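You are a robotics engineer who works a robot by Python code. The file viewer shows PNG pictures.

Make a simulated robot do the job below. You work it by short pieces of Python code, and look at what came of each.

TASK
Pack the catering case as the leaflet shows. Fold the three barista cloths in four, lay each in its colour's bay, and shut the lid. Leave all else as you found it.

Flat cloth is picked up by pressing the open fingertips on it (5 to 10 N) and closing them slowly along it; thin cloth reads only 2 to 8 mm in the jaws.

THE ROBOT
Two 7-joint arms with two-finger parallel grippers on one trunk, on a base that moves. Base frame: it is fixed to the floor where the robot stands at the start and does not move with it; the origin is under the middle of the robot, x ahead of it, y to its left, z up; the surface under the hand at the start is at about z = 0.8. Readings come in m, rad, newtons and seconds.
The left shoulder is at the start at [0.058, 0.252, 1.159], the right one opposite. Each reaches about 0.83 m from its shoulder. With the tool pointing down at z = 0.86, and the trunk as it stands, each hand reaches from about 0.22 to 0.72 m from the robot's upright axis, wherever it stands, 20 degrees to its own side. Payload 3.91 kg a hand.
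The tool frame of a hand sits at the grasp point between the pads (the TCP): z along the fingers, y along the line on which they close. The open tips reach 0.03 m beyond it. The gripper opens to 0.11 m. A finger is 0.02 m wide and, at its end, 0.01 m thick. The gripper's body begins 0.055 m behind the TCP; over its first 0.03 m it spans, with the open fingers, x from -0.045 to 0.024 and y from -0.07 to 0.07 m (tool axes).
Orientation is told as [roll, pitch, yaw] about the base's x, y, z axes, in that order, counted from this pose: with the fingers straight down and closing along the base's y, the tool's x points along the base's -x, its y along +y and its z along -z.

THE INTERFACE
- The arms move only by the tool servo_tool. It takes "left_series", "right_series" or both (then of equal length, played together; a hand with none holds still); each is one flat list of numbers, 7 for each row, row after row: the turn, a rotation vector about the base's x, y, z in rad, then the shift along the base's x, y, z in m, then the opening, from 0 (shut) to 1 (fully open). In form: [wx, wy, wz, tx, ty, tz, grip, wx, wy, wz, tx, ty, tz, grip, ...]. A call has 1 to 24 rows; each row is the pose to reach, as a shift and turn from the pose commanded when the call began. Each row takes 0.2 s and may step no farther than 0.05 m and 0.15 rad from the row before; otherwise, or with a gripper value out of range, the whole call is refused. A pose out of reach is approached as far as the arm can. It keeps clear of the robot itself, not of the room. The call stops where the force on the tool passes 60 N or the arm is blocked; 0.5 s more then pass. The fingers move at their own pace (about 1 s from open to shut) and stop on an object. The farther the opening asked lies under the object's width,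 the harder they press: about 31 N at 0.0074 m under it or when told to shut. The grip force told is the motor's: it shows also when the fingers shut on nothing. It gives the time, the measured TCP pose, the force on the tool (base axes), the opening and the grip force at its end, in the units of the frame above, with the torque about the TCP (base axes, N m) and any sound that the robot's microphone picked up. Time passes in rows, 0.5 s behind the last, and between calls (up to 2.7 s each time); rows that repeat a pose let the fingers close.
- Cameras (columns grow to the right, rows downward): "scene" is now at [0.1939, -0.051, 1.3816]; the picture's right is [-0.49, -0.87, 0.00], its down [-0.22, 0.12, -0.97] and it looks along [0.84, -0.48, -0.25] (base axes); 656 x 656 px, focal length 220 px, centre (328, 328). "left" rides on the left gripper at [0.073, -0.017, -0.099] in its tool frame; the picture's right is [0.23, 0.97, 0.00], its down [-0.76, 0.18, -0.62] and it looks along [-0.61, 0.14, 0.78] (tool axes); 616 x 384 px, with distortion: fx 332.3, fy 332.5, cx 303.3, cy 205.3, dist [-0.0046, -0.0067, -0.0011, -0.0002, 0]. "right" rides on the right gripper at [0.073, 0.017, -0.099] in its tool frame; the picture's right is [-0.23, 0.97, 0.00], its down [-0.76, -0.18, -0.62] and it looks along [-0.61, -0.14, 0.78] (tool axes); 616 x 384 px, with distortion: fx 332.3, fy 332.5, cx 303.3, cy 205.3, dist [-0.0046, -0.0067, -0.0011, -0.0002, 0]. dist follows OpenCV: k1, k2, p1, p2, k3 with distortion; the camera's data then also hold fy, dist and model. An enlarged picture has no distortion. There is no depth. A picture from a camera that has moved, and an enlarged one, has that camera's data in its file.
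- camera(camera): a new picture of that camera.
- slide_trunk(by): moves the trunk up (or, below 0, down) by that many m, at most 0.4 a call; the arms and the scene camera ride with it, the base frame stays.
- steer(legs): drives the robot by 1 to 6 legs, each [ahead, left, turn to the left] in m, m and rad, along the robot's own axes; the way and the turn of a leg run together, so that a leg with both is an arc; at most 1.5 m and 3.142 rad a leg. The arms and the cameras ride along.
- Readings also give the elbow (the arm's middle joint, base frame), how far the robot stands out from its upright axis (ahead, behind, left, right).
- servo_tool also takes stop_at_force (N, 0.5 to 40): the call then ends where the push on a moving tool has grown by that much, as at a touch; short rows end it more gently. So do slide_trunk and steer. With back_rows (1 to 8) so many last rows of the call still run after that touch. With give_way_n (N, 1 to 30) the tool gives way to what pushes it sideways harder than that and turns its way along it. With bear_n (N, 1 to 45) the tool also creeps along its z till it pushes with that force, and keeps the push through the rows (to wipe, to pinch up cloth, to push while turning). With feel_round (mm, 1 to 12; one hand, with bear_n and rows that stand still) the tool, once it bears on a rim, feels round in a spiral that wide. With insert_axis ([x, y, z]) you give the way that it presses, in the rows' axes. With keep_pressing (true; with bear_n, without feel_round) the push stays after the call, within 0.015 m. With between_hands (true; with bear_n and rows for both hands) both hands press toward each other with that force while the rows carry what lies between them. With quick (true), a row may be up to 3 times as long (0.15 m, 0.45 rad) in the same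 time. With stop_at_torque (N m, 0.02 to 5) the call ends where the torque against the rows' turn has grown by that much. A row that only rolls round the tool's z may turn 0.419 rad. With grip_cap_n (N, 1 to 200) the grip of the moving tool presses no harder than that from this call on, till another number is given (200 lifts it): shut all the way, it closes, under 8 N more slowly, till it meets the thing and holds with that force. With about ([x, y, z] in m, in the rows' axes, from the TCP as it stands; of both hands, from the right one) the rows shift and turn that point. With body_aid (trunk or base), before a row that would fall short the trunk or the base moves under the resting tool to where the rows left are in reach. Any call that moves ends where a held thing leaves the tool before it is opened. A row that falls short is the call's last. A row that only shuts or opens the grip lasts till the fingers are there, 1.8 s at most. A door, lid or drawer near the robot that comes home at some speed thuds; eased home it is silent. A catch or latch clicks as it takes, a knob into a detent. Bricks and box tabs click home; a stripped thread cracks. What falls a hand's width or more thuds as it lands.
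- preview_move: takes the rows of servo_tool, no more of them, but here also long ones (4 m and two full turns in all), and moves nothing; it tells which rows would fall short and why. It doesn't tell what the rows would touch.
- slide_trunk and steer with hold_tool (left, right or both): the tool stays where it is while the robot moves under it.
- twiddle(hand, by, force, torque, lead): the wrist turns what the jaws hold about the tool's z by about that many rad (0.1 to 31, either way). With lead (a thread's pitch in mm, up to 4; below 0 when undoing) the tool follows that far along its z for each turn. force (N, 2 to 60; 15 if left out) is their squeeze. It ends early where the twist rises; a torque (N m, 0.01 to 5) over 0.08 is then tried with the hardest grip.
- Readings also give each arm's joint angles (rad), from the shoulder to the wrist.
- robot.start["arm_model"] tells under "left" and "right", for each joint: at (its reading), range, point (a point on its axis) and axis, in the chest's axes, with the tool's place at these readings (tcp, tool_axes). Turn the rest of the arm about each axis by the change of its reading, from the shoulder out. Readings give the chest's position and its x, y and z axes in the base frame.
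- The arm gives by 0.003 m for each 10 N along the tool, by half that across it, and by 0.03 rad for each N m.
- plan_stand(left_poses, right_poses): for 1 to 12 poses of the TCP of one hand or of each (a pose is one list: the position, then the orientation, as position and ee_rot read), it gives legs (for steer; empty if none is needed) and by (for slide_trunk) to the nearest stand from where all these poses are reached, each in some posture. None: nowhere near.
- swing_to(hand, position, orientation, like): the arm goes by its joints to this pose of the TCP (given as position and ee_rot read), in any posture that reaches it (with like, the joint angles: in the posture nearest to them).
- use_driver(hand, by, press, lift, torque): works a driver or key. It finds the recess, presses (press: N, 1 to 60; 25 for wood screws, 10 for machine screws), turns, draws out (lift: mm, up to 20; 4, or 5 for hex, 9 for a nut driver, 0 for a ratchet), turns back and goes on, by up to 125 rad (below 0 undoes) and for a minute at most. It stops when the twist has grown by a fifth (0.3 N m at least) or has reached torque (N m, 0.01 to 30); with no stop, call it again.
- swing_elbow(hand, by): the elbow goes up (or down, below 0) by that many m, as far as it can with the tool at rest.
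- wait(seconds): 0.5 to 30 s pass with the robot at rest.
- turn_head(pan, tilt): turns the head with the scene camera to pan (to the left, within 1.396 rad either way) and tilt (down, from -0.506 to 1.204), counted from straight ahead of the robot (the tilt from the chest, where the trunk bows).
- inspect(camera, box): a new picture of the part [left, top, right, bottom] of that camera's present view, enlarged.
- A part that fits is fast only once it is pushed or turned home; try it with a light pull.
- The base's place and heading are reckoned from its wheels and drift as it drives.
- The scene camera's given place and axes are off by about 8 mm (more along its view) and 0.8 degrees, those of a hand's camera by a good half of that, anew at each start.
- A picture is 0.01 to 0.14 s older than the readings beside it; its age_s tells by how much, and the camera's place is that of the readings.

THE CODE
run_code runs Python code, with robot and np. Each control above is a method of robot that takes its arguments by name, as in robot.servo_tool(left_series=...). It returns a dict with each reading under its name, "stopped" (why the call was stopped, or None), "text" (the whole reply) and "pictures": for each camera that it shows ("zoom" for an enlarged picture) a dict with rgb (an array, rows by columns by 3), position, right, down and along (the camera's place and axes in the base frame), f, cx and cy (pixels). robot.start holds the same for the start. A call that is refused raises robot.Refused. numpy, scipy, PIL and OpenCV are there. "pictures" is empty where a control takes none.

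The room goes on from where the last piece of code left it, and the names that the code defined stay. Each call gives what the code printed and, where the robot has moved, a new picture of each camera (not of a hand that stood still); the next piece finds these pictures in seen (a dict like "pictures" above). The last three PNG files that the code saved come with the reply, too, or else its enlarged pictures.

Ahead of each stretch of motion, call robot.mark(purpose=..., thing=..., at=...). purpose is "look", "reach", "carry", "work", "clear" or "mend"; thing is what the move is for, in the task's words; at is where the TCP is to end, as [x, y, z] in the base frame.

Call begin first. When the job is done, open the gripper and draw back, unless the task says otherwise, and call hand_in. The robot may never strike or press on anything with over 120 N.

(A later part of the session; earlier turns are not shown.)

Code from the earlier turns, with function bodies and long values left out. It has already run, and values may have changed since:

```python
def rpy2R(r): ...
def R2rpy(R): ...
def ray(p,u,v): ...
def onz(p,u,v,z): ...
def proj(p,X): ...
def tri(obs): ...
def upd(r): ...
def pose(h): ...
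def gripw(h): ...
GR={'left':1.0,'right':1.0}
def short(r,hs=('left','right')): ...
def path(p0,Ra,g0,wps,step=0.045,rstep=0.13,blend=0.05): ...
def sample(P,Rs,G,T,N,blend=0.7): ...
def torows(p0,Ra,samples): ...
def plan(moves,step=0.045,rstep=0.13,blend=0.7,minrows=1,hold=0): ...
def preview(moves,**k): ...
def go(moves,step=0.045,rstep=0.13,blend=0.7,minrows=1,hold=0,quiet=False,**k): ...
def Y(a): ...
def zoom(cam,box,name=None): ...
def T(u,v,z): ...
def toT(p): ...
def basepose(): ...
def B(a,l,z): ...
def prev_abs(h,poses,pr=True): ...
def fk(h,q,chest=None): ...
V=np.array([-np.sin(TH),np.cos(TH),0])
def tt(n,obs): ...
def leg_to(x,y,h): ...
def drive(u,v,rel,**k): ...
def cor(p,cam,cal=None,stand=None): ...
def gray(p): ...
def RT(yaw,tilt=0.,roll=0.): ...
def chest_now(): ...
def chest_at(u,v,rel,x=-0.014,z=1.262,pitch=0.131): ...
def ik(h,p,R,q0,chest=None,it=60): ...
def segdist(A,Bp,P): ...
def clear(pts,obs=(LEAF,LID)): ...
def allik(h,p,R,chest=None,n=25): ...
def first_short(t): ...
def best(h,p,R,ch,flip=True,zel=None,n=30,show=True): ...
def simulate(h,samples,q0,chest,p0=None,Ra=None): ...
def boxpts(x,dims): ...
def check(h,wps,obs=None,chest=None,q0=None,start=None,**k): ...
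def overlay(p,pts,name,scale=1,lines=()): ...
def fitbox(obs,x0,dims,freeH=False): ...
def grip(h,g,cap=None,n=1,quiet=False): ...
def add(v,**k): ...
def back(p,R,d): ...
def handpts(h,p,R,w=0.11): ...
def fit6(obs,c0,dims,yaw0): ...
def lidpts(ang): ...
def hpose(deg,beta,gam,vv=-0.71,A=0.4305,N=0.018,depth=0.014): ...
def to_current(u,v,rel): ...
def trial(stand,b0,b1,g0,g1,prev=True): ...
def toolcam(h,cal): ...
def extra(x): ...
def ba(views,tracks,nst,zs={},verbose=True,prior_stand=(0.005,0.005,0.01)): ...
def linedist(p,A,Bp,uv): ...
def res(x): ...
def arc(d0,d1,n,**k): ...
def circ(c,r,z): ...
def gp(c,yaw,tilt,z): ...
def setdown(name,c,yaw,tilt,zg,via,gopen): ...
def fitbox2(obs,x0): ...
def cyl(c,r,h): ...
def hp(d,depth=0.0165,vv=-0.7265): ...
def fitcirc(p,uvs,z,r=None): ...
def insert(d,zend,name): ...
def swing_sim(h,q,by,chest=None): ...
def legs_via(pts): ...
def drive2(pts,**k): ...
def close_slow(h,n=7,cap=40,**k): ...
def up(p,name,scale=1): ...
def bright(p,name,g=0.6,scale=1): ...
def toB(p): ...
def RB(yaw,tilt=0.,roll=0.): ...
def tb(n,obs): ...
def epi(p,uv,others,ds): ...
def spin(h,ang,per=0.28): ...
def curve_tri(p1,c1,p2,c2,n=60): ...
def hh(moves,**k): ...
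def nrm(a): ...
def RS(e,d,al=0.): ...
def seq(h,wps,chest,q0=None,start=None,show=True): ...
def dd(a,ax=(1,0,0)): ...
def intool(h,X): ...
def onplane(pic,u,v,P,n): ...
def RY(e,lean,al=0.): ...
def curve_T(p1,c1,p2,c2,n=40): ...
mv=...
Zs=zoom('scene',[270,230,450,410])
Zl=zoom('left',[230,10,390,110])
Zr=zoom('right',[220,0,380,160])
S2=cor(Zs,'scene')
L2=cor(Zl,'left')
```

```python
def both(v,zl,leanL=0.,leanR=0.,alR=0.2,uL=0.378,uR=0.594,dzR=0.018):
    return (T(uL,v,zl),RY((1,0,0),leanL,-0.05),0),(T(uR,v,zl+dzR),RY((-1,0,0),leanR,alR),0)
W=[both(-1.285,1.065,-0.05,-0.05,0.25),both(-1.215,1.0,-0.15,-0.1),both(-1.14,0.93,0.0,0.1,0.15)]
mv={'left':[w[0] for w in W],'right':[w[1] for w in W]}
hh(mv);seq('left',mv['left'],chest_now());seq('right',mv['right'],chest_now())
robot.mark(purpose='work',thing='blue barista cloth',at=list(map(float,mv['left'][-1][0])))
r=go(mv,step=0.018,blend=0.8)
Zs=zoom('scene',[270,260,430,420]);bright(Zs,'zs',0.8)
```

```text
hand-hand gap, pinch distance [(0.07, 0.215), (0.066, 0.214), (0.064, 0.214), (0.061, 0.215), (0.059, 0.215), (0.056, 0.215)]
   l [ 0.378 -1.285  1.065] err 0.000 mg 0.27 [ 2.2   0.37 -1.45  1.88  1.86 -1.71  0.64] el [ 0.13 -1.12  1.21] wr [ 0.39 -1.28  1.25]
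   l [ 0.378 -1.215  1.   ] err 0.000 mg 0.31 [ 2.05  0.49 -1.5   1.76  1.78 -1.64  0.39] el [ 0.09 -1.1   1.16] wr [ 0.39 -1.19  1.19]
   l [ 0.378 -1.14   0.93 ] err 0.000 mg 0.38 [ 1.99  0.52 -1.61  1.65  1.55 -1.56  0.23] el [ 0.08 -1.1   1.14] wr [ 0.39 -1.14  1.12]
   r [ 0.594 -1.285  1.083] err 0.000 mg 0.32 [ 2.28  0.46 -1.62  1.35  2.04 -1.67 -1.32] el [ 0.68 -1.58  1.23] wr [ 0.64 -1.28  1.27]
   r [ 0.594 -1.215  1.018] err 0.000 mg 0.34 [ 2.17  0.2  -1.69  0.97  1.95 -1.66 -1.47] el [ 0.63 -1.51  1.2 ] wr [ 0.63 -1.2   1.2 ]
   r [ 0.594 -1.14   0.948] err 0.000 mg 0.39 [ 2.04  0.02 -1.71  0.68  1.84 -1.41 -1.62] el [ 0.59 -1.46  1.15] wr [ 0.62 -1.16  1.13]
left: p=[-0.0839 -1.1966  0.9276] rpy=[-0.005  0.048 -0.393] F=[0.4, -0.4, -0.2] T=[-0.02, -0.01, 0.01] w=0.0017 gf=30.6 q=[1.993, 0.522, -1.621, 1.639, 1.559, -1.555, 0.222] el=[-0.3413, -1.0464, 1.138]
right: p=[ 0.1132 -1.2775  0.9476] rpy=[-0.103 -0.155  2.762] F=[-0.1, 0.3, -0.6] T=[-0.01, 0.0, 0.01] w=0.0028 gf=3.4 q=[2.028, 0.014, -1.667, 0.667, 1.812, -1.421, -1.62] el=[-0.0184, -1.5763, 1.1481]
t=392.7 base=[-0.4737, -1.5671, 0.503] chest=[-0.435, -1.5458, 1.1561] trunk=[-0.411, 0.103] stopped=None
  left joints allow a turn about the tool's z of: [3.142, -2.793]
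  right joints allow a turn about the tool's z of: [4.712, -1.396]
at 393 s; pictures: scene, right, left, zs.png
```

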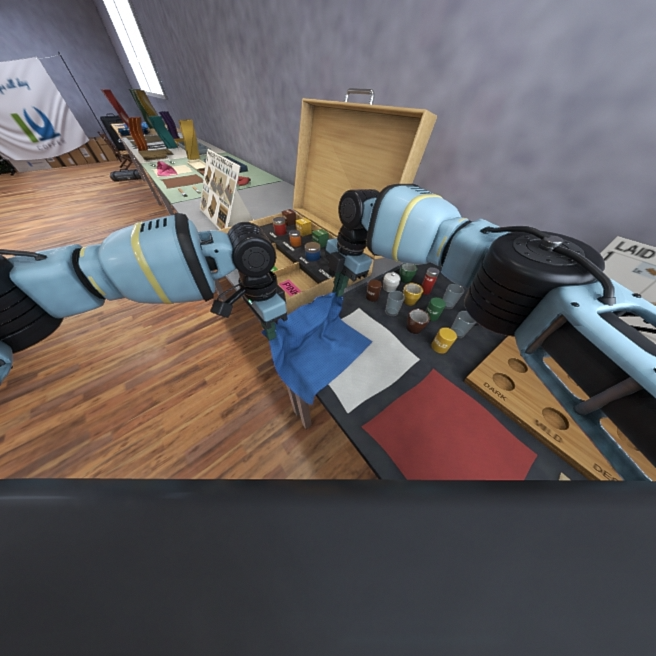

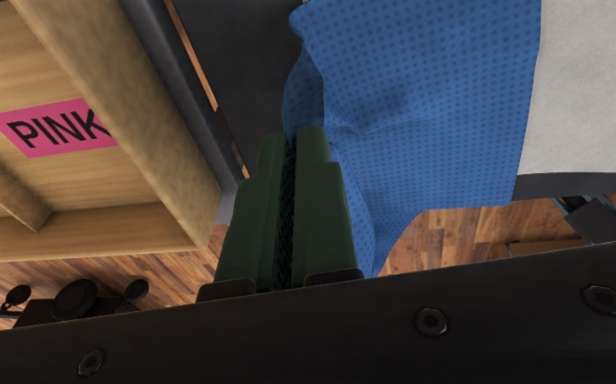

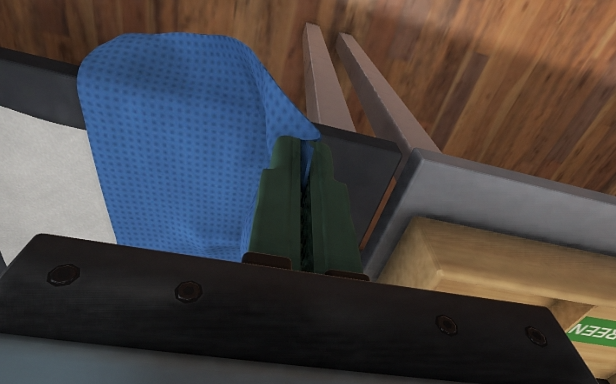

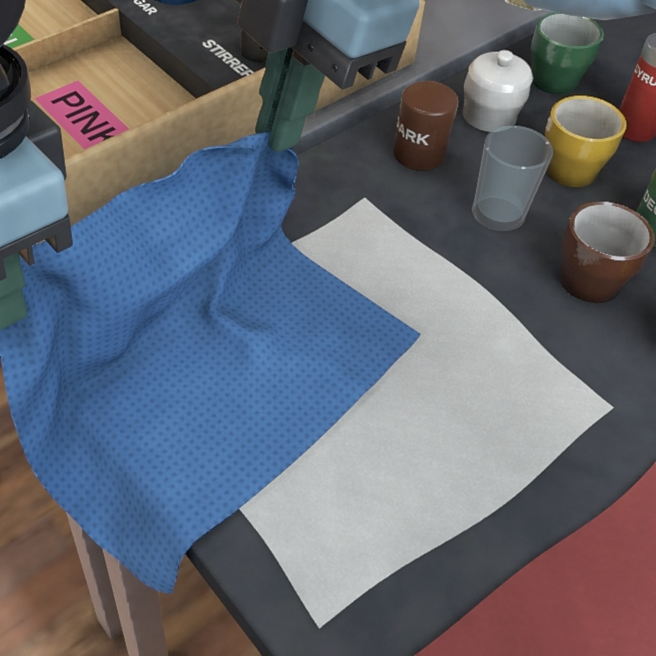

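```python
S2=cor(Zs,'scene')
pl=cor(robot.camera(camera='left')['pictures']['left'],'left');pr=cor(robot.camera(camera='right')['pictures']['right'],'right')
for nm,a,b in [('D',420,333),('e',330,425),('e',242,507),('e',190,548),('side',292,243)]: print('S',nm,toT(onz(S2,a,b,0.802)))
for a,b in [(118,245),(87,130),(78,75)]: print('L',toT(onz(pl,a,b,0.802)))
for a,b in [(541,0),(533,90),(517,178)]: print('R',toT(onz(pr,a,b,0.802)))
tt('C?',[(S2,172,592),(pl,122,33)]);tt('C?',[(S2,172,592),(pr,505,206)])
print('table edge',toT(onz(S2,205,565,0.80)),toT(onz(pl,40,54,0.80)),toT(onz(pl,350,133,0.80)),toT(onz(pr,560,196,0.80)))
Zl=zoom('left',[60,10,340,185]);bright(Zl,'zl',0.7,1.4)
```

```text
S D [ 0.6234 -1.2617  0.802 ]
S e [ 0.5214 -1.2781  0.802 ]
S e [ 0.4396 -1.2877  0.802 ]
S e [ 0.3988 -1.289   0.802 ]
S side [ 0.6101 -1.1381  0.802 ]
L [ 0.5498 -1.2739  0.802 ]
L [ 0.4367 -1.2854  0.802 ]
L [ 0.3971 -1.2858  0.802 ]
R [ 0.5812 -1.2636  0.802 ]
R [ 0.5214 -1.2737  0.802 ]
R [ 0.4335 -1.2822  0.802 ]
C? [ 0.3836 -1.2821  0.7403] [array([-4.1,  4. ]), array([0.2, 4.9])]
C? [ 0.3764 -1.2932  0.7834] [array([-6.9, -2.9]), array([ 4.1, -2.5])]
table edge [ 0.3999 -1.3022  0.8   ] [ 0.3894 -1.309   0.8   ] [ 0.3976 -1.0968  0.8   ] [ 0.4002 -1.3268  0.8   ]
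at 393 s; pictures: zl.png
```

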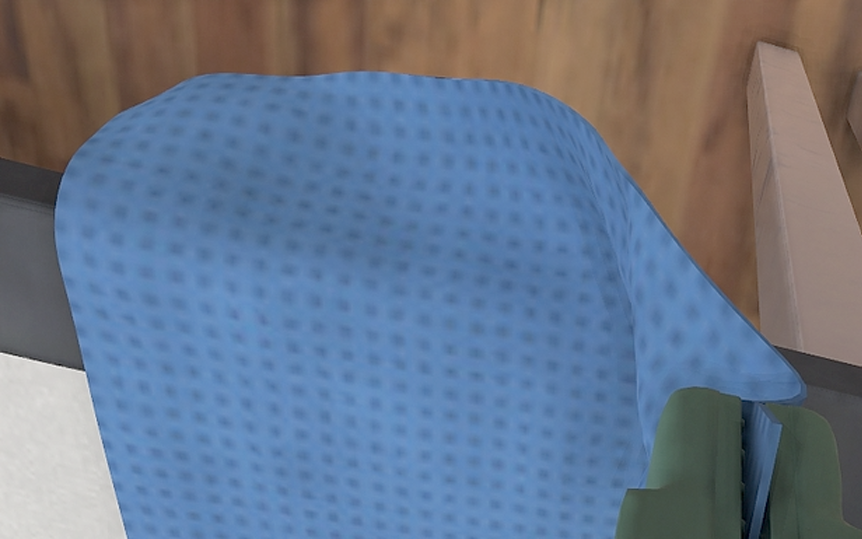

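```python
mv={'left':[(T(0.378,-1.20,0.925),RY((1,0,0),0.25,-0.05),0),(T(0.378,-1.258,0.885),RY((1,0,0),0.55,-0.05),0),(T(0.378,-1.285,0.841),RY((1,0,0),0.7,-0.05),0)],
    'right':[(T(0.594,-1.185,0.935),RY((-1,0,0),0.25,0.15),0),(T(0.594,-1.242,0.89),RY((-1,0,0),0.4,0.15),0),(T(0.594,-1.268,0.84),RY((-1,0,0),0.5,0.15),0)]}
hh(mv);seq('left',mv['left'],chest_now());seq('right',mv['right'],chest_now())
robot.mark(purpose='work',thing='blue barista cloth',at=list(map(float,mv['left'][-1][0])))
r=go(mv,step=0.018,blend=0.8)
Zs=zoom('scene',[270,280,400,420]);bright(Zs,'zs',0.8)
```

```text
hand-hand gap, pinch distance [(0.054, 0.214), (0.053, 0.214), (0.053, 0.215), (0.053, 0.215), (0.054, 0.215), (0.058, 0.215)]
   l [ 0.378 -1.2    0.925] err 0.000 mg 0.39 [ 2.04  0.42 -1.71  1.88  1.37 -1.62  0.58] el [ 0.11 -1.11  1.15] wr [ 0.39 -1.25  1.11]
   l [ 0.378 -1.258  0.885] err 0.000 mg 0.24 [ 2.01  0.19 -1.87  1.97  1.15 -1.77  0.94] el [ 0.18 -1.14  1.13] wr [ 0.39 -1.36  1.05]
   l [ 0.378 -1.285  0.841] err 0.000 mg 0.16 [ 1.92  0.04 -2.    1.91  1.03 -1.84  1.09] el [ 0.22 -1.17  1.1 ] wr [ 0.39 -1.41  0.99]
   r [ 0.594 -1.185  0.935] err 0.000 mg 0.54 [ 2.03  0.33 -1.69  1.23  1.72 -1.19 -1.39] el [ 0.66 -1.54  1.15] wr [ 0.62 -1.23  1.12]
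   r [ 0.594 -1.242  0.89 ] err 0.000 mg 0.80 [ 1.96  0.57 -1.74  1.6   1.52 -0.94 -1.24] el [ 0.7  -1.61  1.13] wr [ 0.62 -1.32  1.06]
   r [ 0.594 -1.268  0.84 ] err 0.000 mg 0.77 [ 1.87  0.67 -1.79  1.71  1.33 -0.76 -1.17] el [ 0.71 -1.64  1.1 ] wr [ 0.62 -1.36  1.  ]
left: p=[-0.1426 -1.3321  0.841 ] rpy=[ 0.701  0.039 -0.355] F=[0.3, 0.1, 0.2] T=[-0.05, 0.03, 0.0] w=0.0017 gf=31.1 q=[2.012, -0.01, -2.082, 1.916, 1.114, -1.751, 1.145] el=[-0.2369, -1.1839, 1.1329]
right: p=[ 0.0687 -1.4003  0.8395] rpy=[-0.505 -0.128  2.824] F=[0.6, -0.8, 0.6] T=[0.0, -0.01, 0.0] w=0.0028 gf=4.1 q=[1.892, 0.663, -1.833, 1.7, 1.351, -0.733, -1.175] el=[0.0317, -1.7842, 1.1069]
t=395.7 base=[-0.4737, -1.5672, 0.503] chest=[-0.4363, -1.5458, 1.1574] trunk=[-0.411, 0.103] stopped=None
  left joints allow a turn about the tool's z of: [3.316, -1.92]
  right joints allow a turn about the tool's z of: [4.363, -1.92]
at 396 s; pictures: scene, right, left, zs.png
```

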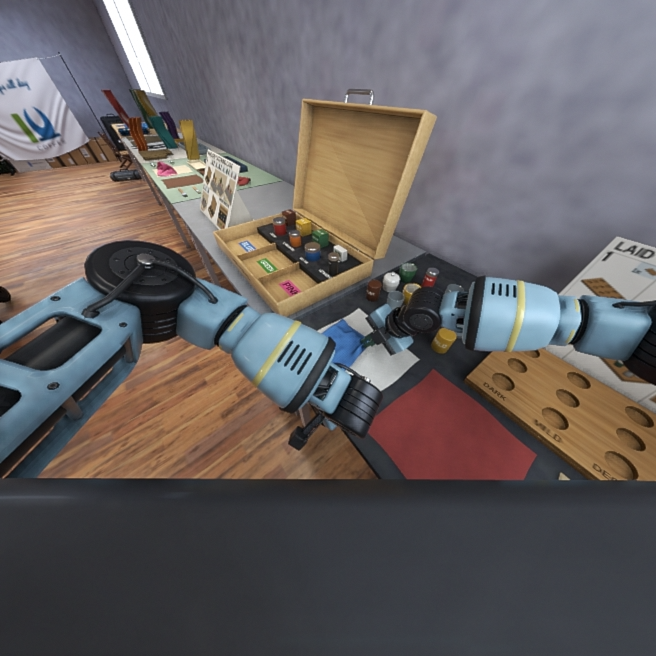

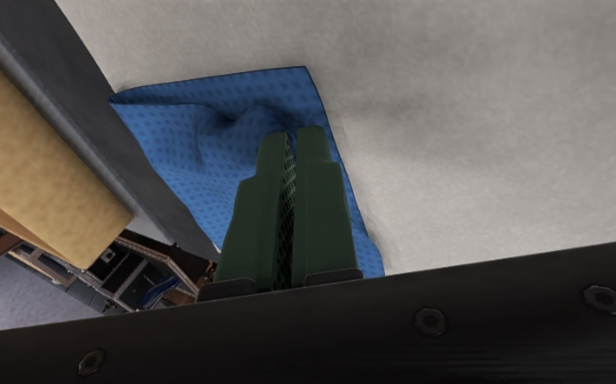

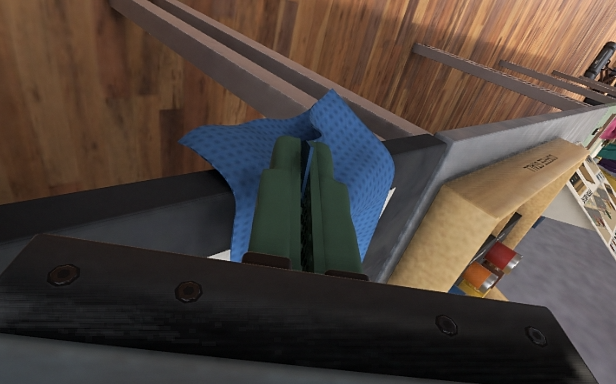

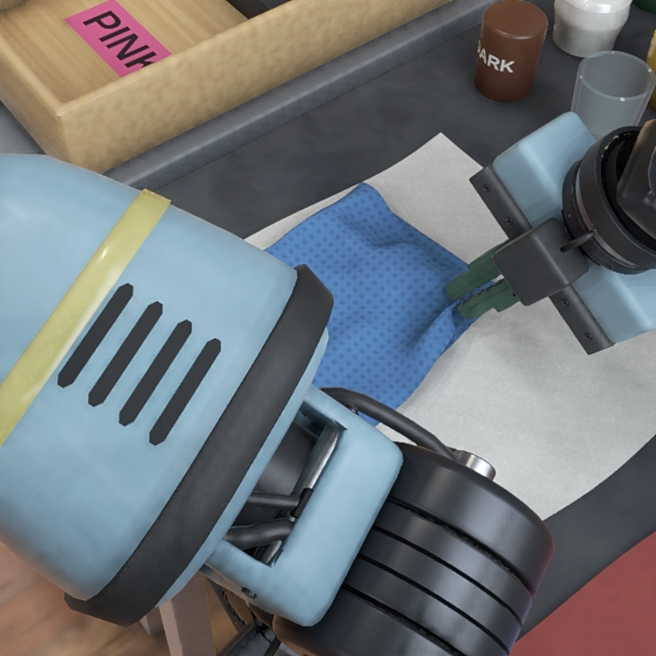

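```python
Zr=zoom('right',[90,40,410,260]);bright(Zr,'zr',0.7,1.5)
Zl=zoom('left',[150,70,450,270]);bright(Zl,'zl',0.7,1.5)
Zs=zoom('scene',[325,310,385,370]);bright(Zs,'zs',0.7)
pr=cor(seen['right'],'right');pl=cor(seen['left'],'left')
print('D',toT(onz(pr,305,66,0.802)),'fold',toT(onz(pr,110,100,0.807)),'tips',toT(pose('right')[0]+0.03*pose('right')[1][:,2]))
print('bottom edge',toT(onz(pl,232,240,0.802)),toT(onz(pl,236,200,0.802)),'left tips',toT(pose('left')[0]+0.03*pose('left')[1][:,2]))
```

```text
D [ 0.6229 -1.2522  0.802 ] fold [ 0.6049 -1.1232  0.807 ] tips [ 0.5928 -1.2542  0.8135]
bottom edge [ 0.4277 -1.2865  0.802 ] [ 0.401  -1.2874  0.802 ] left tips [ 0.3743 -1.2666  0.8181]
at 396 s; pictures: zr.png, zl.png, zs.png
```

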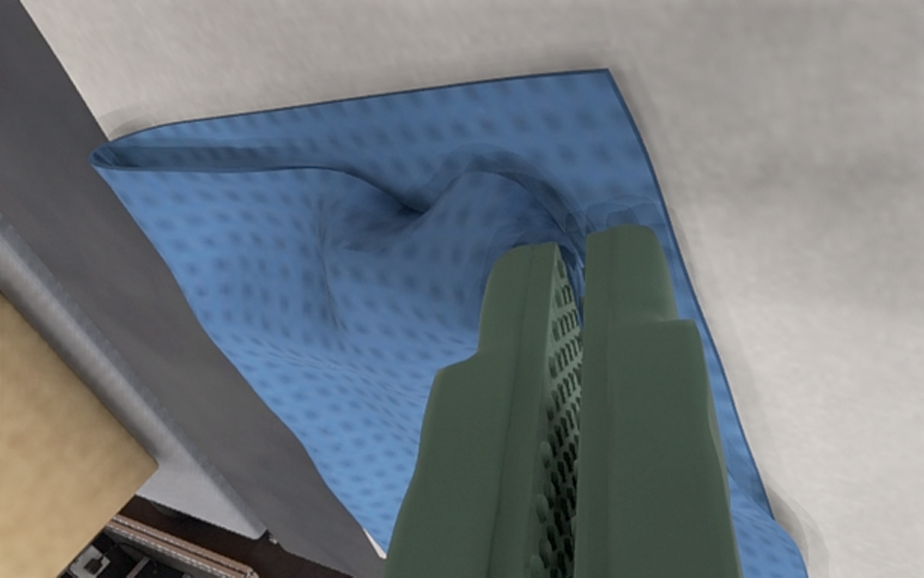

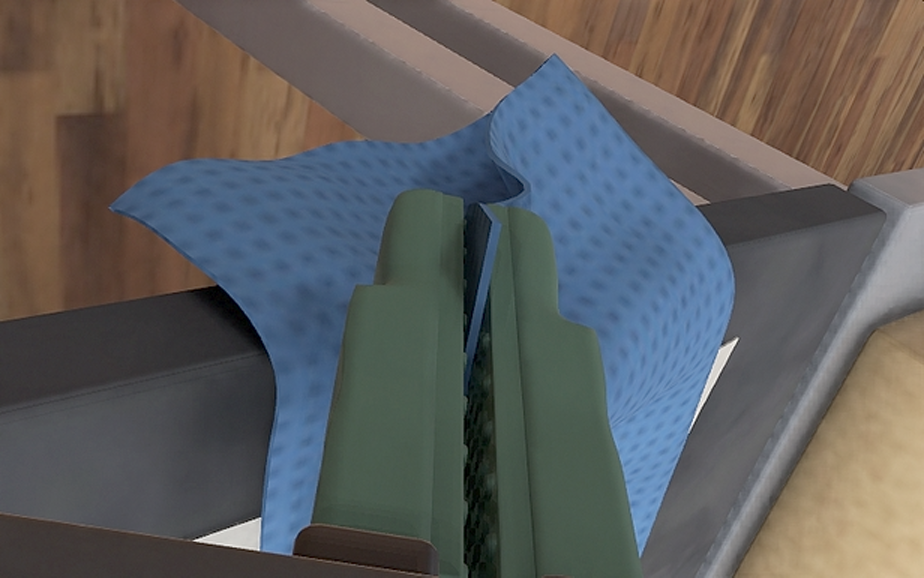

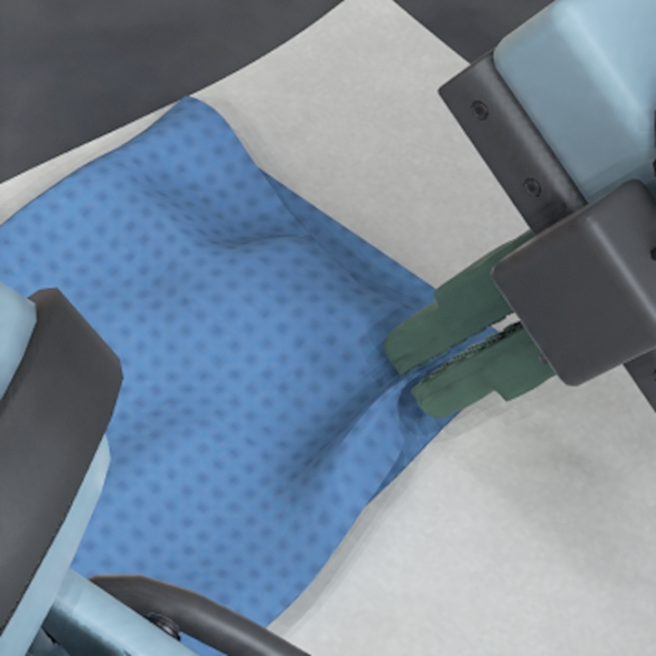

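```python
pL,RL=pose('left');pR,RR=pose('right')
def RU(a,sg=-1,al=0.): return RS((0,sg,0),(np.sin(a),0,-np.cos(a)),al)   # fingers toward +u, a from vertical
for a in (1.3,1.5):
  LW=[(back(pL,RL,0.045),RL),(T(0.32,-1.29,0.875),RS((0.7,-0.7,0),(0.6,0.6,-0.53),0)),(T(0.30,-1.222,0.82),RU(a)),(T(0.362,-1.222,0.795),RU(a)),(T(0.40,-1.222,0.9),RU(0.9)),(T(0.50,-1.222,1.08),RU(0.2)),(T(0.45,-1.222,1.16),RT(-0.5,0))]
  seq('left',LW,chest_now());print()
RW=[(back(pR,RR,0.04),RR),(T(0.56,-1.38,1.0),RT(2.2,0.0))]
seq('right',RW,chest_now())
```

```text
l [ 0.378 -1.315  0.875] err 0.000 mg 0.18 [ 2.05 -0.06 -2.    1.95  1.2  -1.83  1.18] el [ 0.24 -1.19  1.15] wr [ 0.39 -1.44  1.02]
   l [ 0.32  -1.29   0.875] err 0.000 mg 0.05 [ 2.23 -0.05 -2.52  2.47  0.37 -1.76  1.15] el [ 0.23 -1.19  1.19] wr [ 0.21 -1.4   0.98]
   l [ 0.3   -1.222  0.82 ] err 0.000 mg 0.01 [ 1.92  0.86 -2.55  2.13 -1.23 -0.81  0.82] el [-0.05 -1.1   1.1 ] wr [ 0.12 -1.22  0.87]
   l [ 0.362 -1.222  0.795] err 0.000 mg 0.05 [ 1.84  0.67 -2.45  1.97 -1.11 -0.82  0.84] el [ 0.02 -1.1   1.08] wr [ 0.18 -1.22  0.85]
   l [ 0.4   -1.222  0.9  ] err 0.000 mg 0.01 [ 2.44  0.46 -2.56  2.19 -0.2  -0.53  0.57] el [ 0.08 -1.12  1.25] wr [ 0.25 -1.22  1.02]
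   l [ 0.5   -1.222  1.08 ] err 0.000 mg 0.01 [ 2.68  0.11 -2.15  1.46  2.29 -1.06 -1.42] el [ 0.16 -1.2   1.34] wr [ 0.46 -1.22  1.27]
   l [ 0.45  -1.222  1.16 ] err 0.000 mg 0.04 [ 2.92  0.04 -2.32  1.38  2.63 -1.33 -0.56] el [ 0.15 -1.26  1.4 ] wr [ 0.45 -1.22  1.35]

   l [ 0.378 -1.315  0.875] err 0.000 mg 0.18 [ 2.05 -0.06 -2.    1.95  1.2  -1.83  1.18] el [ 0.24 -1.19  1.15] wr [ 0.39 -1.44  1.02]
   l [ 0.32  -1.29   0.875] err 0.000 mg 0.05 [ 2.23 -0.05 -2.52  2.47  0.37 -1.76  1.15] el [ 0.23 -1.19  1.19] wr [ 0.21 -1.4   0.98]
   l [ 0.3   -1.222  0.82 ] err 0.000 mg 0.01 [ 1.82  0.82 -2.55  2.03 -1.45 -1.03  0.97] el [-0.03 -1.1   1.08] wr [ 0.11 -1.22  0.83]
   l [ 0.362 -1.222  0.795] err 0.000 mg 0.05 [ 1.74  0.64 -2.45  1.86 -1.34 -1.02  0.99] el [ 0.02 -1.1   1.05] wr [ 0.17 -1.22  0.81]
   l [ 0.4   -1.222  0.9  ] err 0.000 mg 0.01 [ 2.44  0.46 -2.56  2.19 -0.2  -0.53  0.57] el [ 0.08 -1.12  1.25] wr [ 0.25 -1.22  1.02]
   l [ 0.5   -1.222  1.08 ] err 0.000 mg 0.01 [ 2.68  0.11 -2.15  1.46  2.29 -1.06 -1.42] el [ 0.16 -1.2   1.34] wr [ 0.46 -1.22  1.27]
   l [ 0.45  -1.222  1.16 ] err 0.000 mg 0.04 [ 2.92  0.04 -2.32  1.38  2.63 -1.33 -0.56] el [ 0.15 -1.26  1.4 ] wr [ 0.45 -1.22  1.35]

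   r [ 0.603 -1.287  0.874] err 0.000 mg 0.72 [ 1.95  0.74 -1.82  1.79  1.39 -0.78 -1.18] el [ 0.72 -1.66  1.12] wr [ 0.63 -1.38  1.04]
   r [ 0.56 -1.38  1.  ] err 0.000 mg 0.52 [ 2.28  0.69 -1.76  1.99  1.75 -1.47 -0.03] el [ 0.71 -1.65  1.22] wr [ 0.56 -1.38  1.19]
at 396 s; pictures: none, as the robot has not moved
```

```python
chU=chest_at(0.159,-1.629,0.895)
q0=seq('left',[(back(pL,RL,0.045),RL)],chest_now(),show=False)[-1][2]
# trunk up: tool rides up 0.1
q1,e,_=ik('left',back(pL,RL,0.045)+[0,0,0.1],RL,q0,chU);print(np.round(q1,2),e)
LW=[(T(0.32,-1.24,0.91),RS((0.7,-0.7,0),(0.55,0.55,-0.63),0)),(T(0.30,-1.222,0.82),RU(1.4)),(T(0.362,-1.222,0.795),RU(1.4)),(T(0.40,-1.222,0.9),RU(0.9)),(T(0.47,-1.222,1.08),RU(0.2)),(T(0.42,-1.222,1.16),RT(-0.5,0))]
res=seq('left',LW,chU,q0=q1);qe=res[-1][2]
print('bay')
for st in [(0.13,-0.80,0.35),(0.13,-0.85,0.2),(0.15,-0.9,0.5),(0.12,-0.8,0.0)]:
    print(st)
    seq('left',[(T(0.555,-0.59,1.16),RY((1,0,0),0)),(T(0.555,-0.59,1.08),RY((1,0,0),0)),(T(0.555,-0.47,0.96),RY((1,0,0),0)),(T(0.555,-0.595,0.85),RY((1,0,0),0.7))],chest_at(*st),q0=qe)
```

```text
[ 1.81 -0.07 -2.1   1.8   1.22 -1.65  1.05] 2.2663974523622486e-06
   l [ 0.32 -1.24  0.91] err 0.000 mg 0.01 [ 1.8   0.24 -2.55  2.14  0.19 -1.32  0.88] el [ 0.12 -1.17  1.27] wr [ 0.22 -1.34  1.03]
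   l [ 0.3   -1.222  0.82 ] err 0.000 mg 0.01 [ 1.34  0.57 -2.55  1.56 -1.43 -1.05  1.22] el [ 0.   -1.16  1.13] wr [ 0.11 -1.22  0.85]
   l [ 0.362 -1.222  0.795] err 0.000 mg 0.03 [ 1.27  0.41 -2.49  1.34 -1.38 -0.99  1.3 ] el [ 0.05 -1.18  1.11] wr [ 0.17 -1.22  0.83]
   l [ 0.4   -1.222  0.9  ] err 0.000 mg 0.01 [ 1.81  0.36 -2.56  1.79 -0.54 -0.46  0.81] el [ 0.08 -1.15  1.27] wr [ 0.25 -1.22  1.02]
   l [ 0.47  -1.222  1.08 ] err 0.000 mg 0.01 [ 2.16  0.11 -2.25  1.41  2.16 -0.91 -1.46] el [ 0.15 -1.22  1.39] wr [ 0.43 -1.22  1.27]
   l [ 0.42  -1.222  1.16 ] err 0.000 mg 0.18 [ 2.41  0.06 -2.39  1.43  2.49 -1.13 -0.56] el [ 0.13 -1.26  1.46] wr [ 0.42 -1.22  1.35]
bay
(0.13, -0.8, 0.35)
   l [ 0.555 -0.59   1.16 ] err 0.000 mg 0.02 [ 2.51 -0.04 -2.55  1.47  2.7  -1.04  0.36] el [ 0.29 -0.5   1.48] wr [ 0.56 -0.59  1.35]
   l [ 0.555 -0.59   1.08 ] err 0.000 mg 0.02 [ 2.36 -0.03 -2.55  1.51  2.56 -0.89  0.46] el [ 0.32 -0.49  1.44] wr [ 0.56 -0.59  1.27]
   l [ 0.555 -0.47   0.96 ] err 0.000 mg 0.01 [ 2.04  0.22 -2.55  1.42  2.21 -0.82  0.41] el [ 0.33 -0.4   1.35] wr [ 0.56 -0.47  1.15]
   l [ 0.555 -0.595  0.85 ] err 0.000 mg 0.02 [ 1.61 -0.34 -2.55  0.99  1.65 -1.33  1.04] el [ 0.38 -0.58  1.21] wr [ 0.56 -0.72  1.  ]
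(0.13, -0.85, 0.2)
   l [ 0.555 -0.59   1.16 ] err 0.000 mg 0.01 [ 2.54  0.29 -2.56  1.65  2.46 -1.05  0.49] el [ 0.3  -0.48  1.48] wr [ 0.56 -0.59  1.35]
   l [ 0.555 -0.59   1.08 ] err 0.000 mg 0.01 [ 2.38  0.3  -2.56  1.69  2.3  -0.91  0.59] el [ 0.33 -0.47  1.44] wr [ 0.56 -0.59  1.27]
   l [ 0.555 -0.47   0.96 ] err 0.000 mg 0.01 [ 2.07  0.56 -2.55  1.55  2.01 -0.85  0.46] el [ 0.33 -0.39  1.34] wr [ 0.56 -0.47  1.15]
   l [ 0.555 -0.595  0.85 ] err 0.000 mg 0.01 [ 1.7  -0.07 -2.55  1.27  1.57 -1.27  1.19] el [ 0.42 -0.58  1.23] wr [ 0.56 -0.72  1.  ]
(0.15, -0.9, 0.5)
   l [ 0.555 -0.59   1.16 ] err 0.000 mg 0.01 [ 2.44  0.01 -2.55  1.36  2.65 -1.1   0.15] el [ 0.27 -0.56  1.47] wr [ 0.56 -0.59  1.35]
   l [ 0.555 -0.59   1.08 ] err 0.000 mg 0.01 [ 2.3   0.02 -2.55  1.4   2.53 -0.96  0.23] el [ 0.29 -0.55  1.43] wr [ 0.56 -0.59  1.27]
   l [ 0.555 -0.47   0.96 ] err 0.000 mg 0.01 [ 1.96  0.2  -2.55  1.15  2.32 -0.92  0.05] el [ 0.3  -0.48  1.32] wr [ 0.56 -0.47  1.15]
   l [ 0.555 -0.595  0.85 ] err 0.000 mg 0.02 [ 1.63 -0.26 -2.55  1.04  1.52 -1.24  0.94] el [ 0.36 -0.62  1.21] wr [ 0.56 -0.72  1.  ]
(0.12, -0.8, 0.0)
   l [ 0.555 -0.59   1.16 ] err 0.000 mg 0.01 [ 2.6   0.45 -2.55  1.82  2.33 -1.05  0.75] el [ 0.34 -0.42  1.48] wr [ 0.56 -0.59  1.35]
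   l [ 0.555 -0.59   1.08 ] err 0.000 mg 0.01 [ 2.43  0.47 -2.55  1.86  2.16 -0.92  0.86] el [ 0.37 -0.41  1.44] wr [ 0.56 -0.59  1.27]
   l [ 0.555 -0.47   0.96 ] err 0.000 mg 0.01 [ 2.13  0.79 -2.55  1.78  1.79 -0.88  0.76] el [ 0.36 -0.32  1.34] wr [ 0.56 -0.47  1.15]
   l [ 0.555 -0.595  0.85 ] err 0.000 mg 0.01 [ 1.72  0.03 -2.55  1.38  1.62 -1.29  1.34] el [ 0.46 -0.56  1.24] wr [ 0.56 -0.72  1.  ]
at 396 s; pictures: none, as the robot has not moved
```

```python
robot.mark(purpose='work',thing='blue barista cloth',at=list(map(float,pR+T(0.007,0,-0.002))))
r=go({'right':[(pR+T(0.007,0.0,-0.002),RR,0)]},minrows=2,quiet=True)
robot.mark(purpose='clear',thing='blue barista cloth',at=list(map(float,back(pL,RL,0.05))))
r=upd(robot.servo_tool(left_series=[0,0,0,0,0,0,0.13],right_series=[0,0,0,0,0,0,0.12]));GR['left']=0.13;GR['right']=0.12
pR,RR=pose('right')
mv={'left':[(back(pL,RL,0.05),RL,0.15)],'right':[(back(pR,RR,0.05),RR,0.15)]}
r=go(mv,step=0.015)
Zr=zoom('right',[90,40,410,260]);bright(Zr,'zr',0.7,1.5)
Zl=zoom('left',[150,70,450,270]);bright(Zl,'zl',0.7,1.5)
```

```text
left: p=[-0.1513 -1.363   0.8803] rpy=[ 0.701  0.04  -0.359] F=[0.3, -1.1, -0.6] T=[0.01, -0.04, -0.01] w=0.0169 gf=0.0 q=[2.133, -0.096, -2.044, 1.962, 1.272, -1.751, 1.213] el=[-0.2239, -1.2085, 1.1716]
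right: p=[ 0.0716 -1.4273  0.8816] rpy=[-0.507 -0.129  2.822] F=[0.5, -0.4, -0.3] T=[-0.01, 0.01, -0.03] w=0.0162 gf=0.0 q=[1.963, 0.768, -1.803, 1.803, 1.415, -0.799, -1.21] el=[0.03, -1.8196, 1.1301]
t=399.1 base=[-0.4738, -1.5671, 0.503] chest=[-0.4353, -1.5461, 1.1571] trunk=[-0.411, 0.103] stopped=None
  left joints allow a turn about the tool's z of: [2.967, -1.92]
  right joints allow a turn about the tool's z of: [4.189, -1.745]
at 400 s; pictures: scene, right, left, zr.png, zl.png
```

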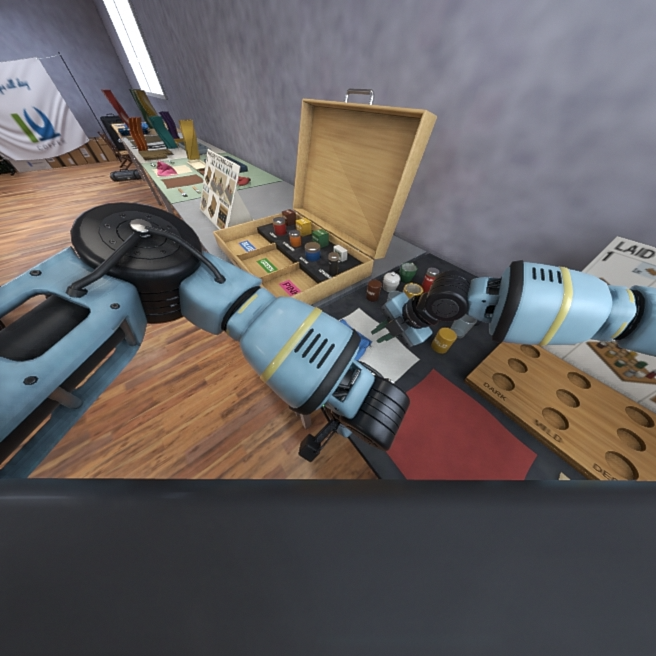

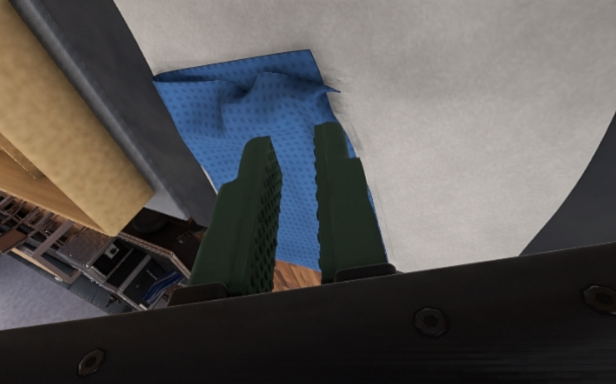

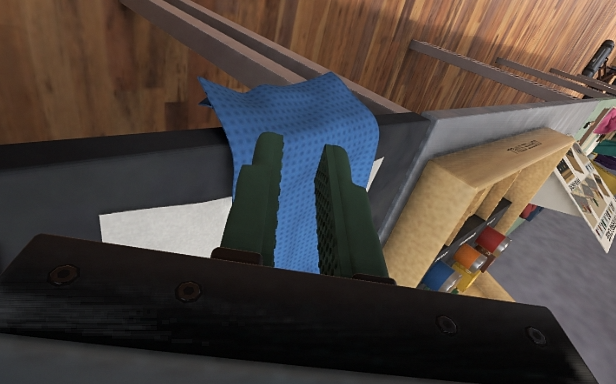

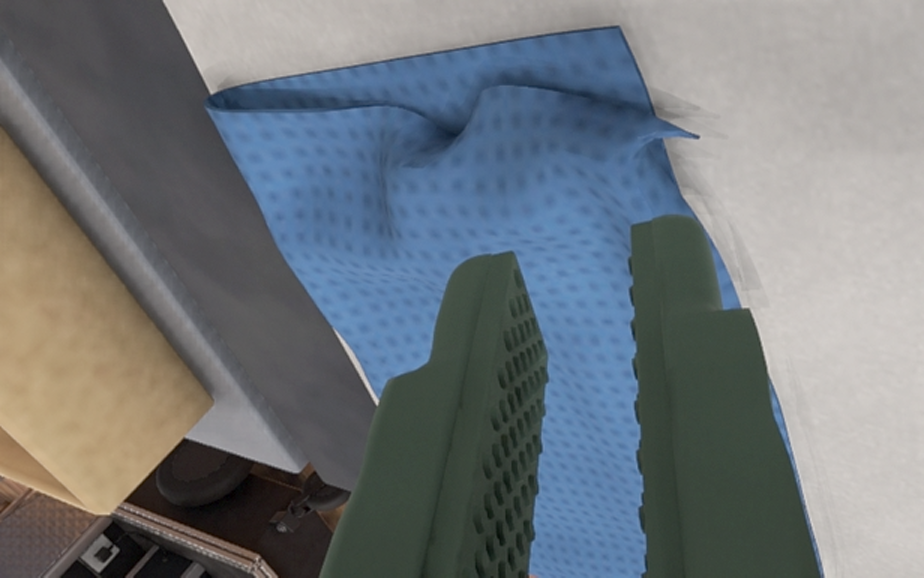

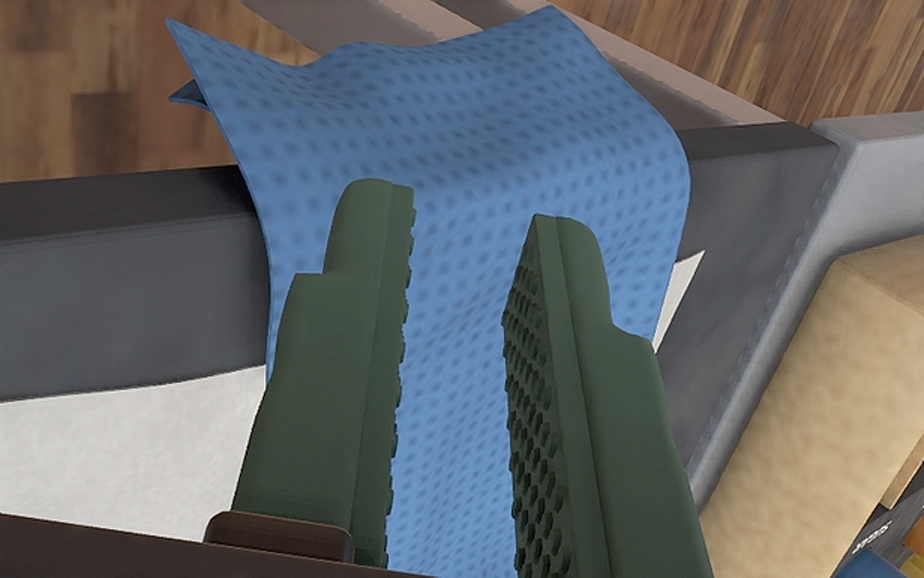

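```python
robot.mark(purpose='reach',thing='blue barista cloth',at=list(map(float,T(0.31,-1.222,0.80))))
r=upd(robot.slide_trunk(by=0.10));short(r)
mv={'left':[(T(0.31,-1.24,0.90),RS((0.6,-0.8,0),(0.62,0.465,-0.63),0),0.35),(T(0.305,-1.222,0.80),RU(1.45),0.5)],
    'right':[(B(0.38,-0.28,1.05),RB(0.9,0),0.3)]}
seq('left',mv['left'],chest_now());seq('right',mv['right'],chest_now());preview(mv)
```

```text
left: p=[-0.1505 -1.3627  0.9757] rpy=[ 0.701  0.042 -0.354] F=[0.1, -0.5, 1.0] T=[0.01, -0.01, 0.0] w=0.0169 gf=0.1 q=[1.529, 0.044, -1.817, 1.801, 0.944, -1.96, 0.894] el=[-0.2954, -1.1961, 1.1893]
right: p=[ 0.0718 -1.4288  0.9799] rpy=[-0.503 -0.132  2.817] F=[-0.2, 0.1, 1.0] T=[0.0, 0.02, 0.02] w=0.0162 gf=0.2 q=[1.276, 0.648, -1.269, 1.546, 1.307, -1.079, -1.457] el=[-0.0343, -1.8161, 1.1498]
t=401.3 base=[-0.4737, -1.5671, 0.503] chest=[-0.4847, -1.5728, 1.2603] trunk=[-0.511, 0.003] stopped=None
   l [ 0.31 -1.24  0.9 ] err 0.000 mg 0.08 [ 1.67  0.48 -2.42  2.16 -0.01 -1.24  0.59] el [ 0.05 -1.14  1.22] wr [ 0.19 -1.33  1.02]
   l [ 0.305 -1.222  0.8  ] err 0.000 mg 0.01 [ 1.27  0.52 -2.55  1.45 -1.46 -1.12  1.27] el [ 0.01 -1.17  1.11] wr [ 0.12 -1.22  0.82]
   r [ 0.616 -1.508  1.05 ] err 0.000 mg 0.29 [ 1.35  1.03 -1.19  2.09  1.44 -1.72  0.11] el [ 0.69 -1.81  1.2 ] wr [ 0.62 -1.51  1.24]
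15 rows: every row is in reach
at 401 s; pictures: scene, right, left
```

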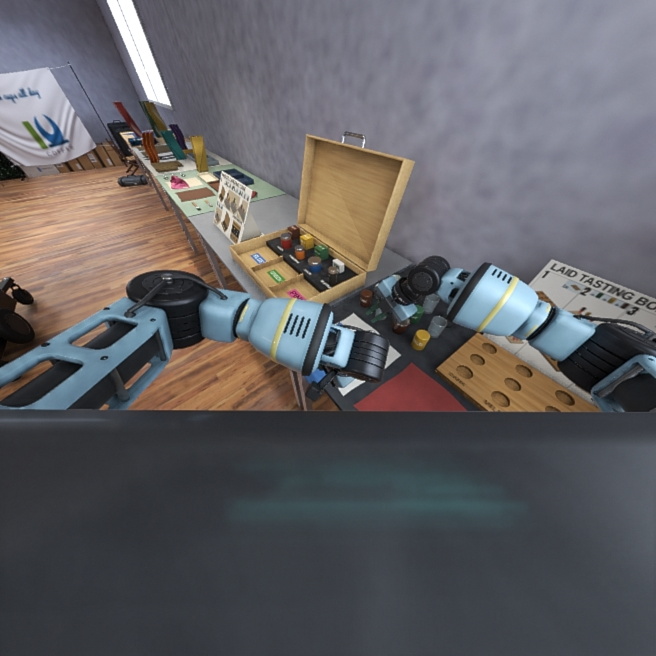

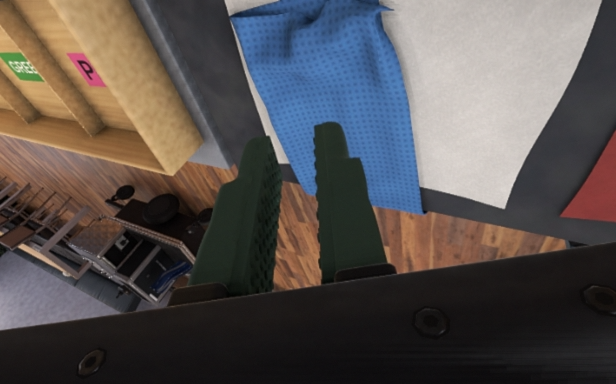

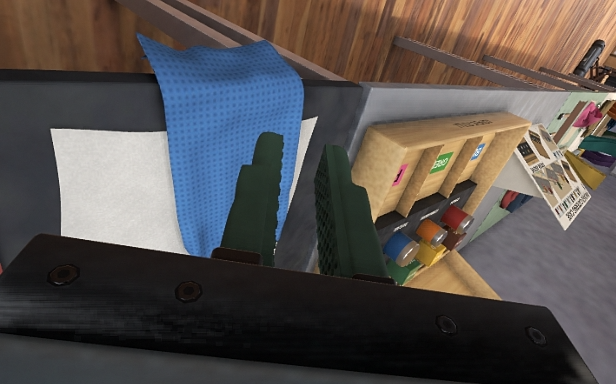

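```python
print(toT(pose('left')[0]),toT(pose('right')[0]),GR)
plA=cor(robot.camera(camera='left')['pictures']['left'],'left')
mv={'left':[(T(0.31,-1.24,0.90),RS((0.6,-0.8,0),(0.62,0.465,-0.63),0),0.35),(T(0.305,-1.222,0.80),RU(1.45),0.5)],
    'right':[(B(0.38,-0.28,1.05),RB(0.9,0),0.3)]}
robot.mark(purpose='reach',thing='blue barista cloth',at=list(map(float,T(0.305,-1.222,0.80))))
r=go(mv,blend=1.2)
Zs=zoom('scene',[280,320,380,410]);bright(Zs,'zs',0.7)
```

```text
[ 0.3802 -1.3172  0.9757] [ 0.6109 -1.2936  0.9799] {'left': 0.15, 'right': 0.15}
left: p=[-0.1835 -1.2456  0.8024] rpy=[ 1.455 -0.005 -1.965] F=[-0.2, 0.4, -0.4] T=[0.01, -0.01, -0.01] w=0.0547 gf=0.0 q=[1.091, 0.675, -2.176, 1.452, -1.719, -0.883, 1.286] el=[-0.4924, -1.0743, 1.0844]
right: p=[-0.0056 -1.6312  1.0513] rpy=[-0.004 -0.003  1.412] F=[-0.5, 0.3, 0.3] T=[0.0, -0.01, 0.0] w=0.0328 gf=0.0 q=[1.342, 1.03, -1.185, 2.086, 1.44, -1.719, 0.101] el=[-0.0523, -1.9328, 1.1985]
t=405.0 base=[-0.4738, -1.5671, 0.503] chest=[-0.4856, -1.574, 1.2591] trunk=[-0.511, 0.003] stopped=None
  left joints allow a turn about the tool's z of: [4.363, -1.745]
  right joints allow a turn about the tool's z of: [2.793, -2.967]
at 405 s; pictures: scene, right, left, zs.png
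```

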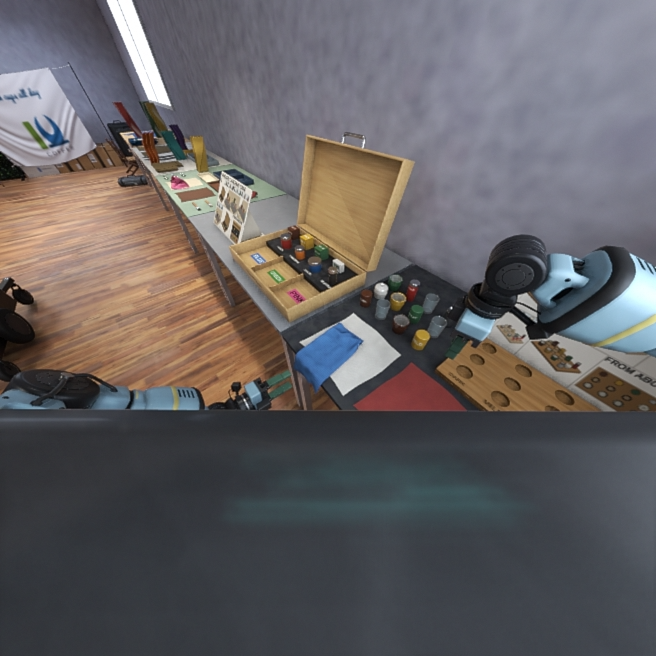

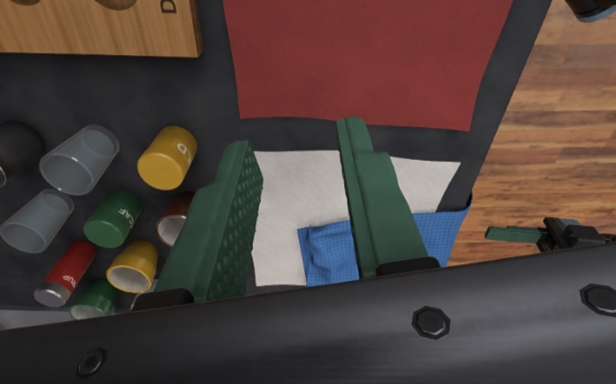

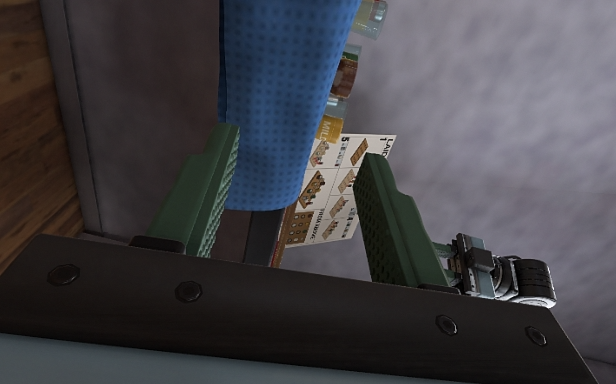

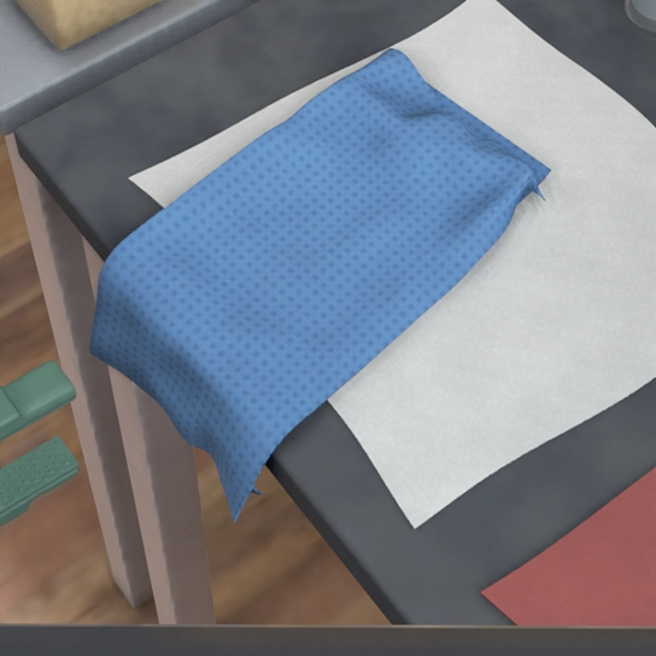

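```python
pl=cor(robot.camera(camera='left')['pictures']['left'],'left');S2=cor(Zs,'scene')
Zl=zoom('left',[170,0,400,230]);bright(Zl,'zl',0.55,1.6)
tt('B',[(S2,236,522),(plA,135,32)]);tt('M',[(S2,90,350),(plA,265,39)])
E=curve_T(S2,[(120,372),(160,405),(188,440),(210,453)],plA,[(265,39),(235,46),(205,47),(195,45),(175,52),(155,45),(135,32)])
for X in E: print(proj(pl,X))
pr=cor(seen['right'],'right')
print('table edge',toT(onz(S2,330,540,0.80)),toT(onz(S2,60,200,0.80)),toT(onz(pr,500,130,0.80)))
# table edge in left cam
o,d=ray(pl,283,240);print(toT(o),toT(d))
```

```text
B [ 0.3848 -1.2858  0.7174] [array([-1.8,  0.8]), array([-0.2,  1.2])]
M [ 0.3732 -1.1727  0.7517] [array([-1.2,  1.2]), array([0.1, 1. ])]
[120 372] [240.  45.] [ 0.3946 -1.1597  0.6893] 0.0
[160 405] [192.  46.] [ -4.3752 -10.6142  19.4765] 0.3
[188 440] [144.  38.] [ 0.2802 -1.4392  1.1629] 0.1
[210 453] [178.  51.] [ 0.4149 -1.2175  0.6529] 0.1
[117.0101 -75.0543]
[-20514.7886 -19635.2124]
[660.6729 532.1333]
[86.2606 28.8228]
table edge [ 0.3939 -1.3517  0.8   ] [ 0.4007 -1.1116  0.8   ] [ 0.3997 -1.41    0.8   ]
[ 0.2043 -1.1451  0.7977] [ 0.7162 -0.6976  0.0209]
at 405 s; pictures: zl.png
```

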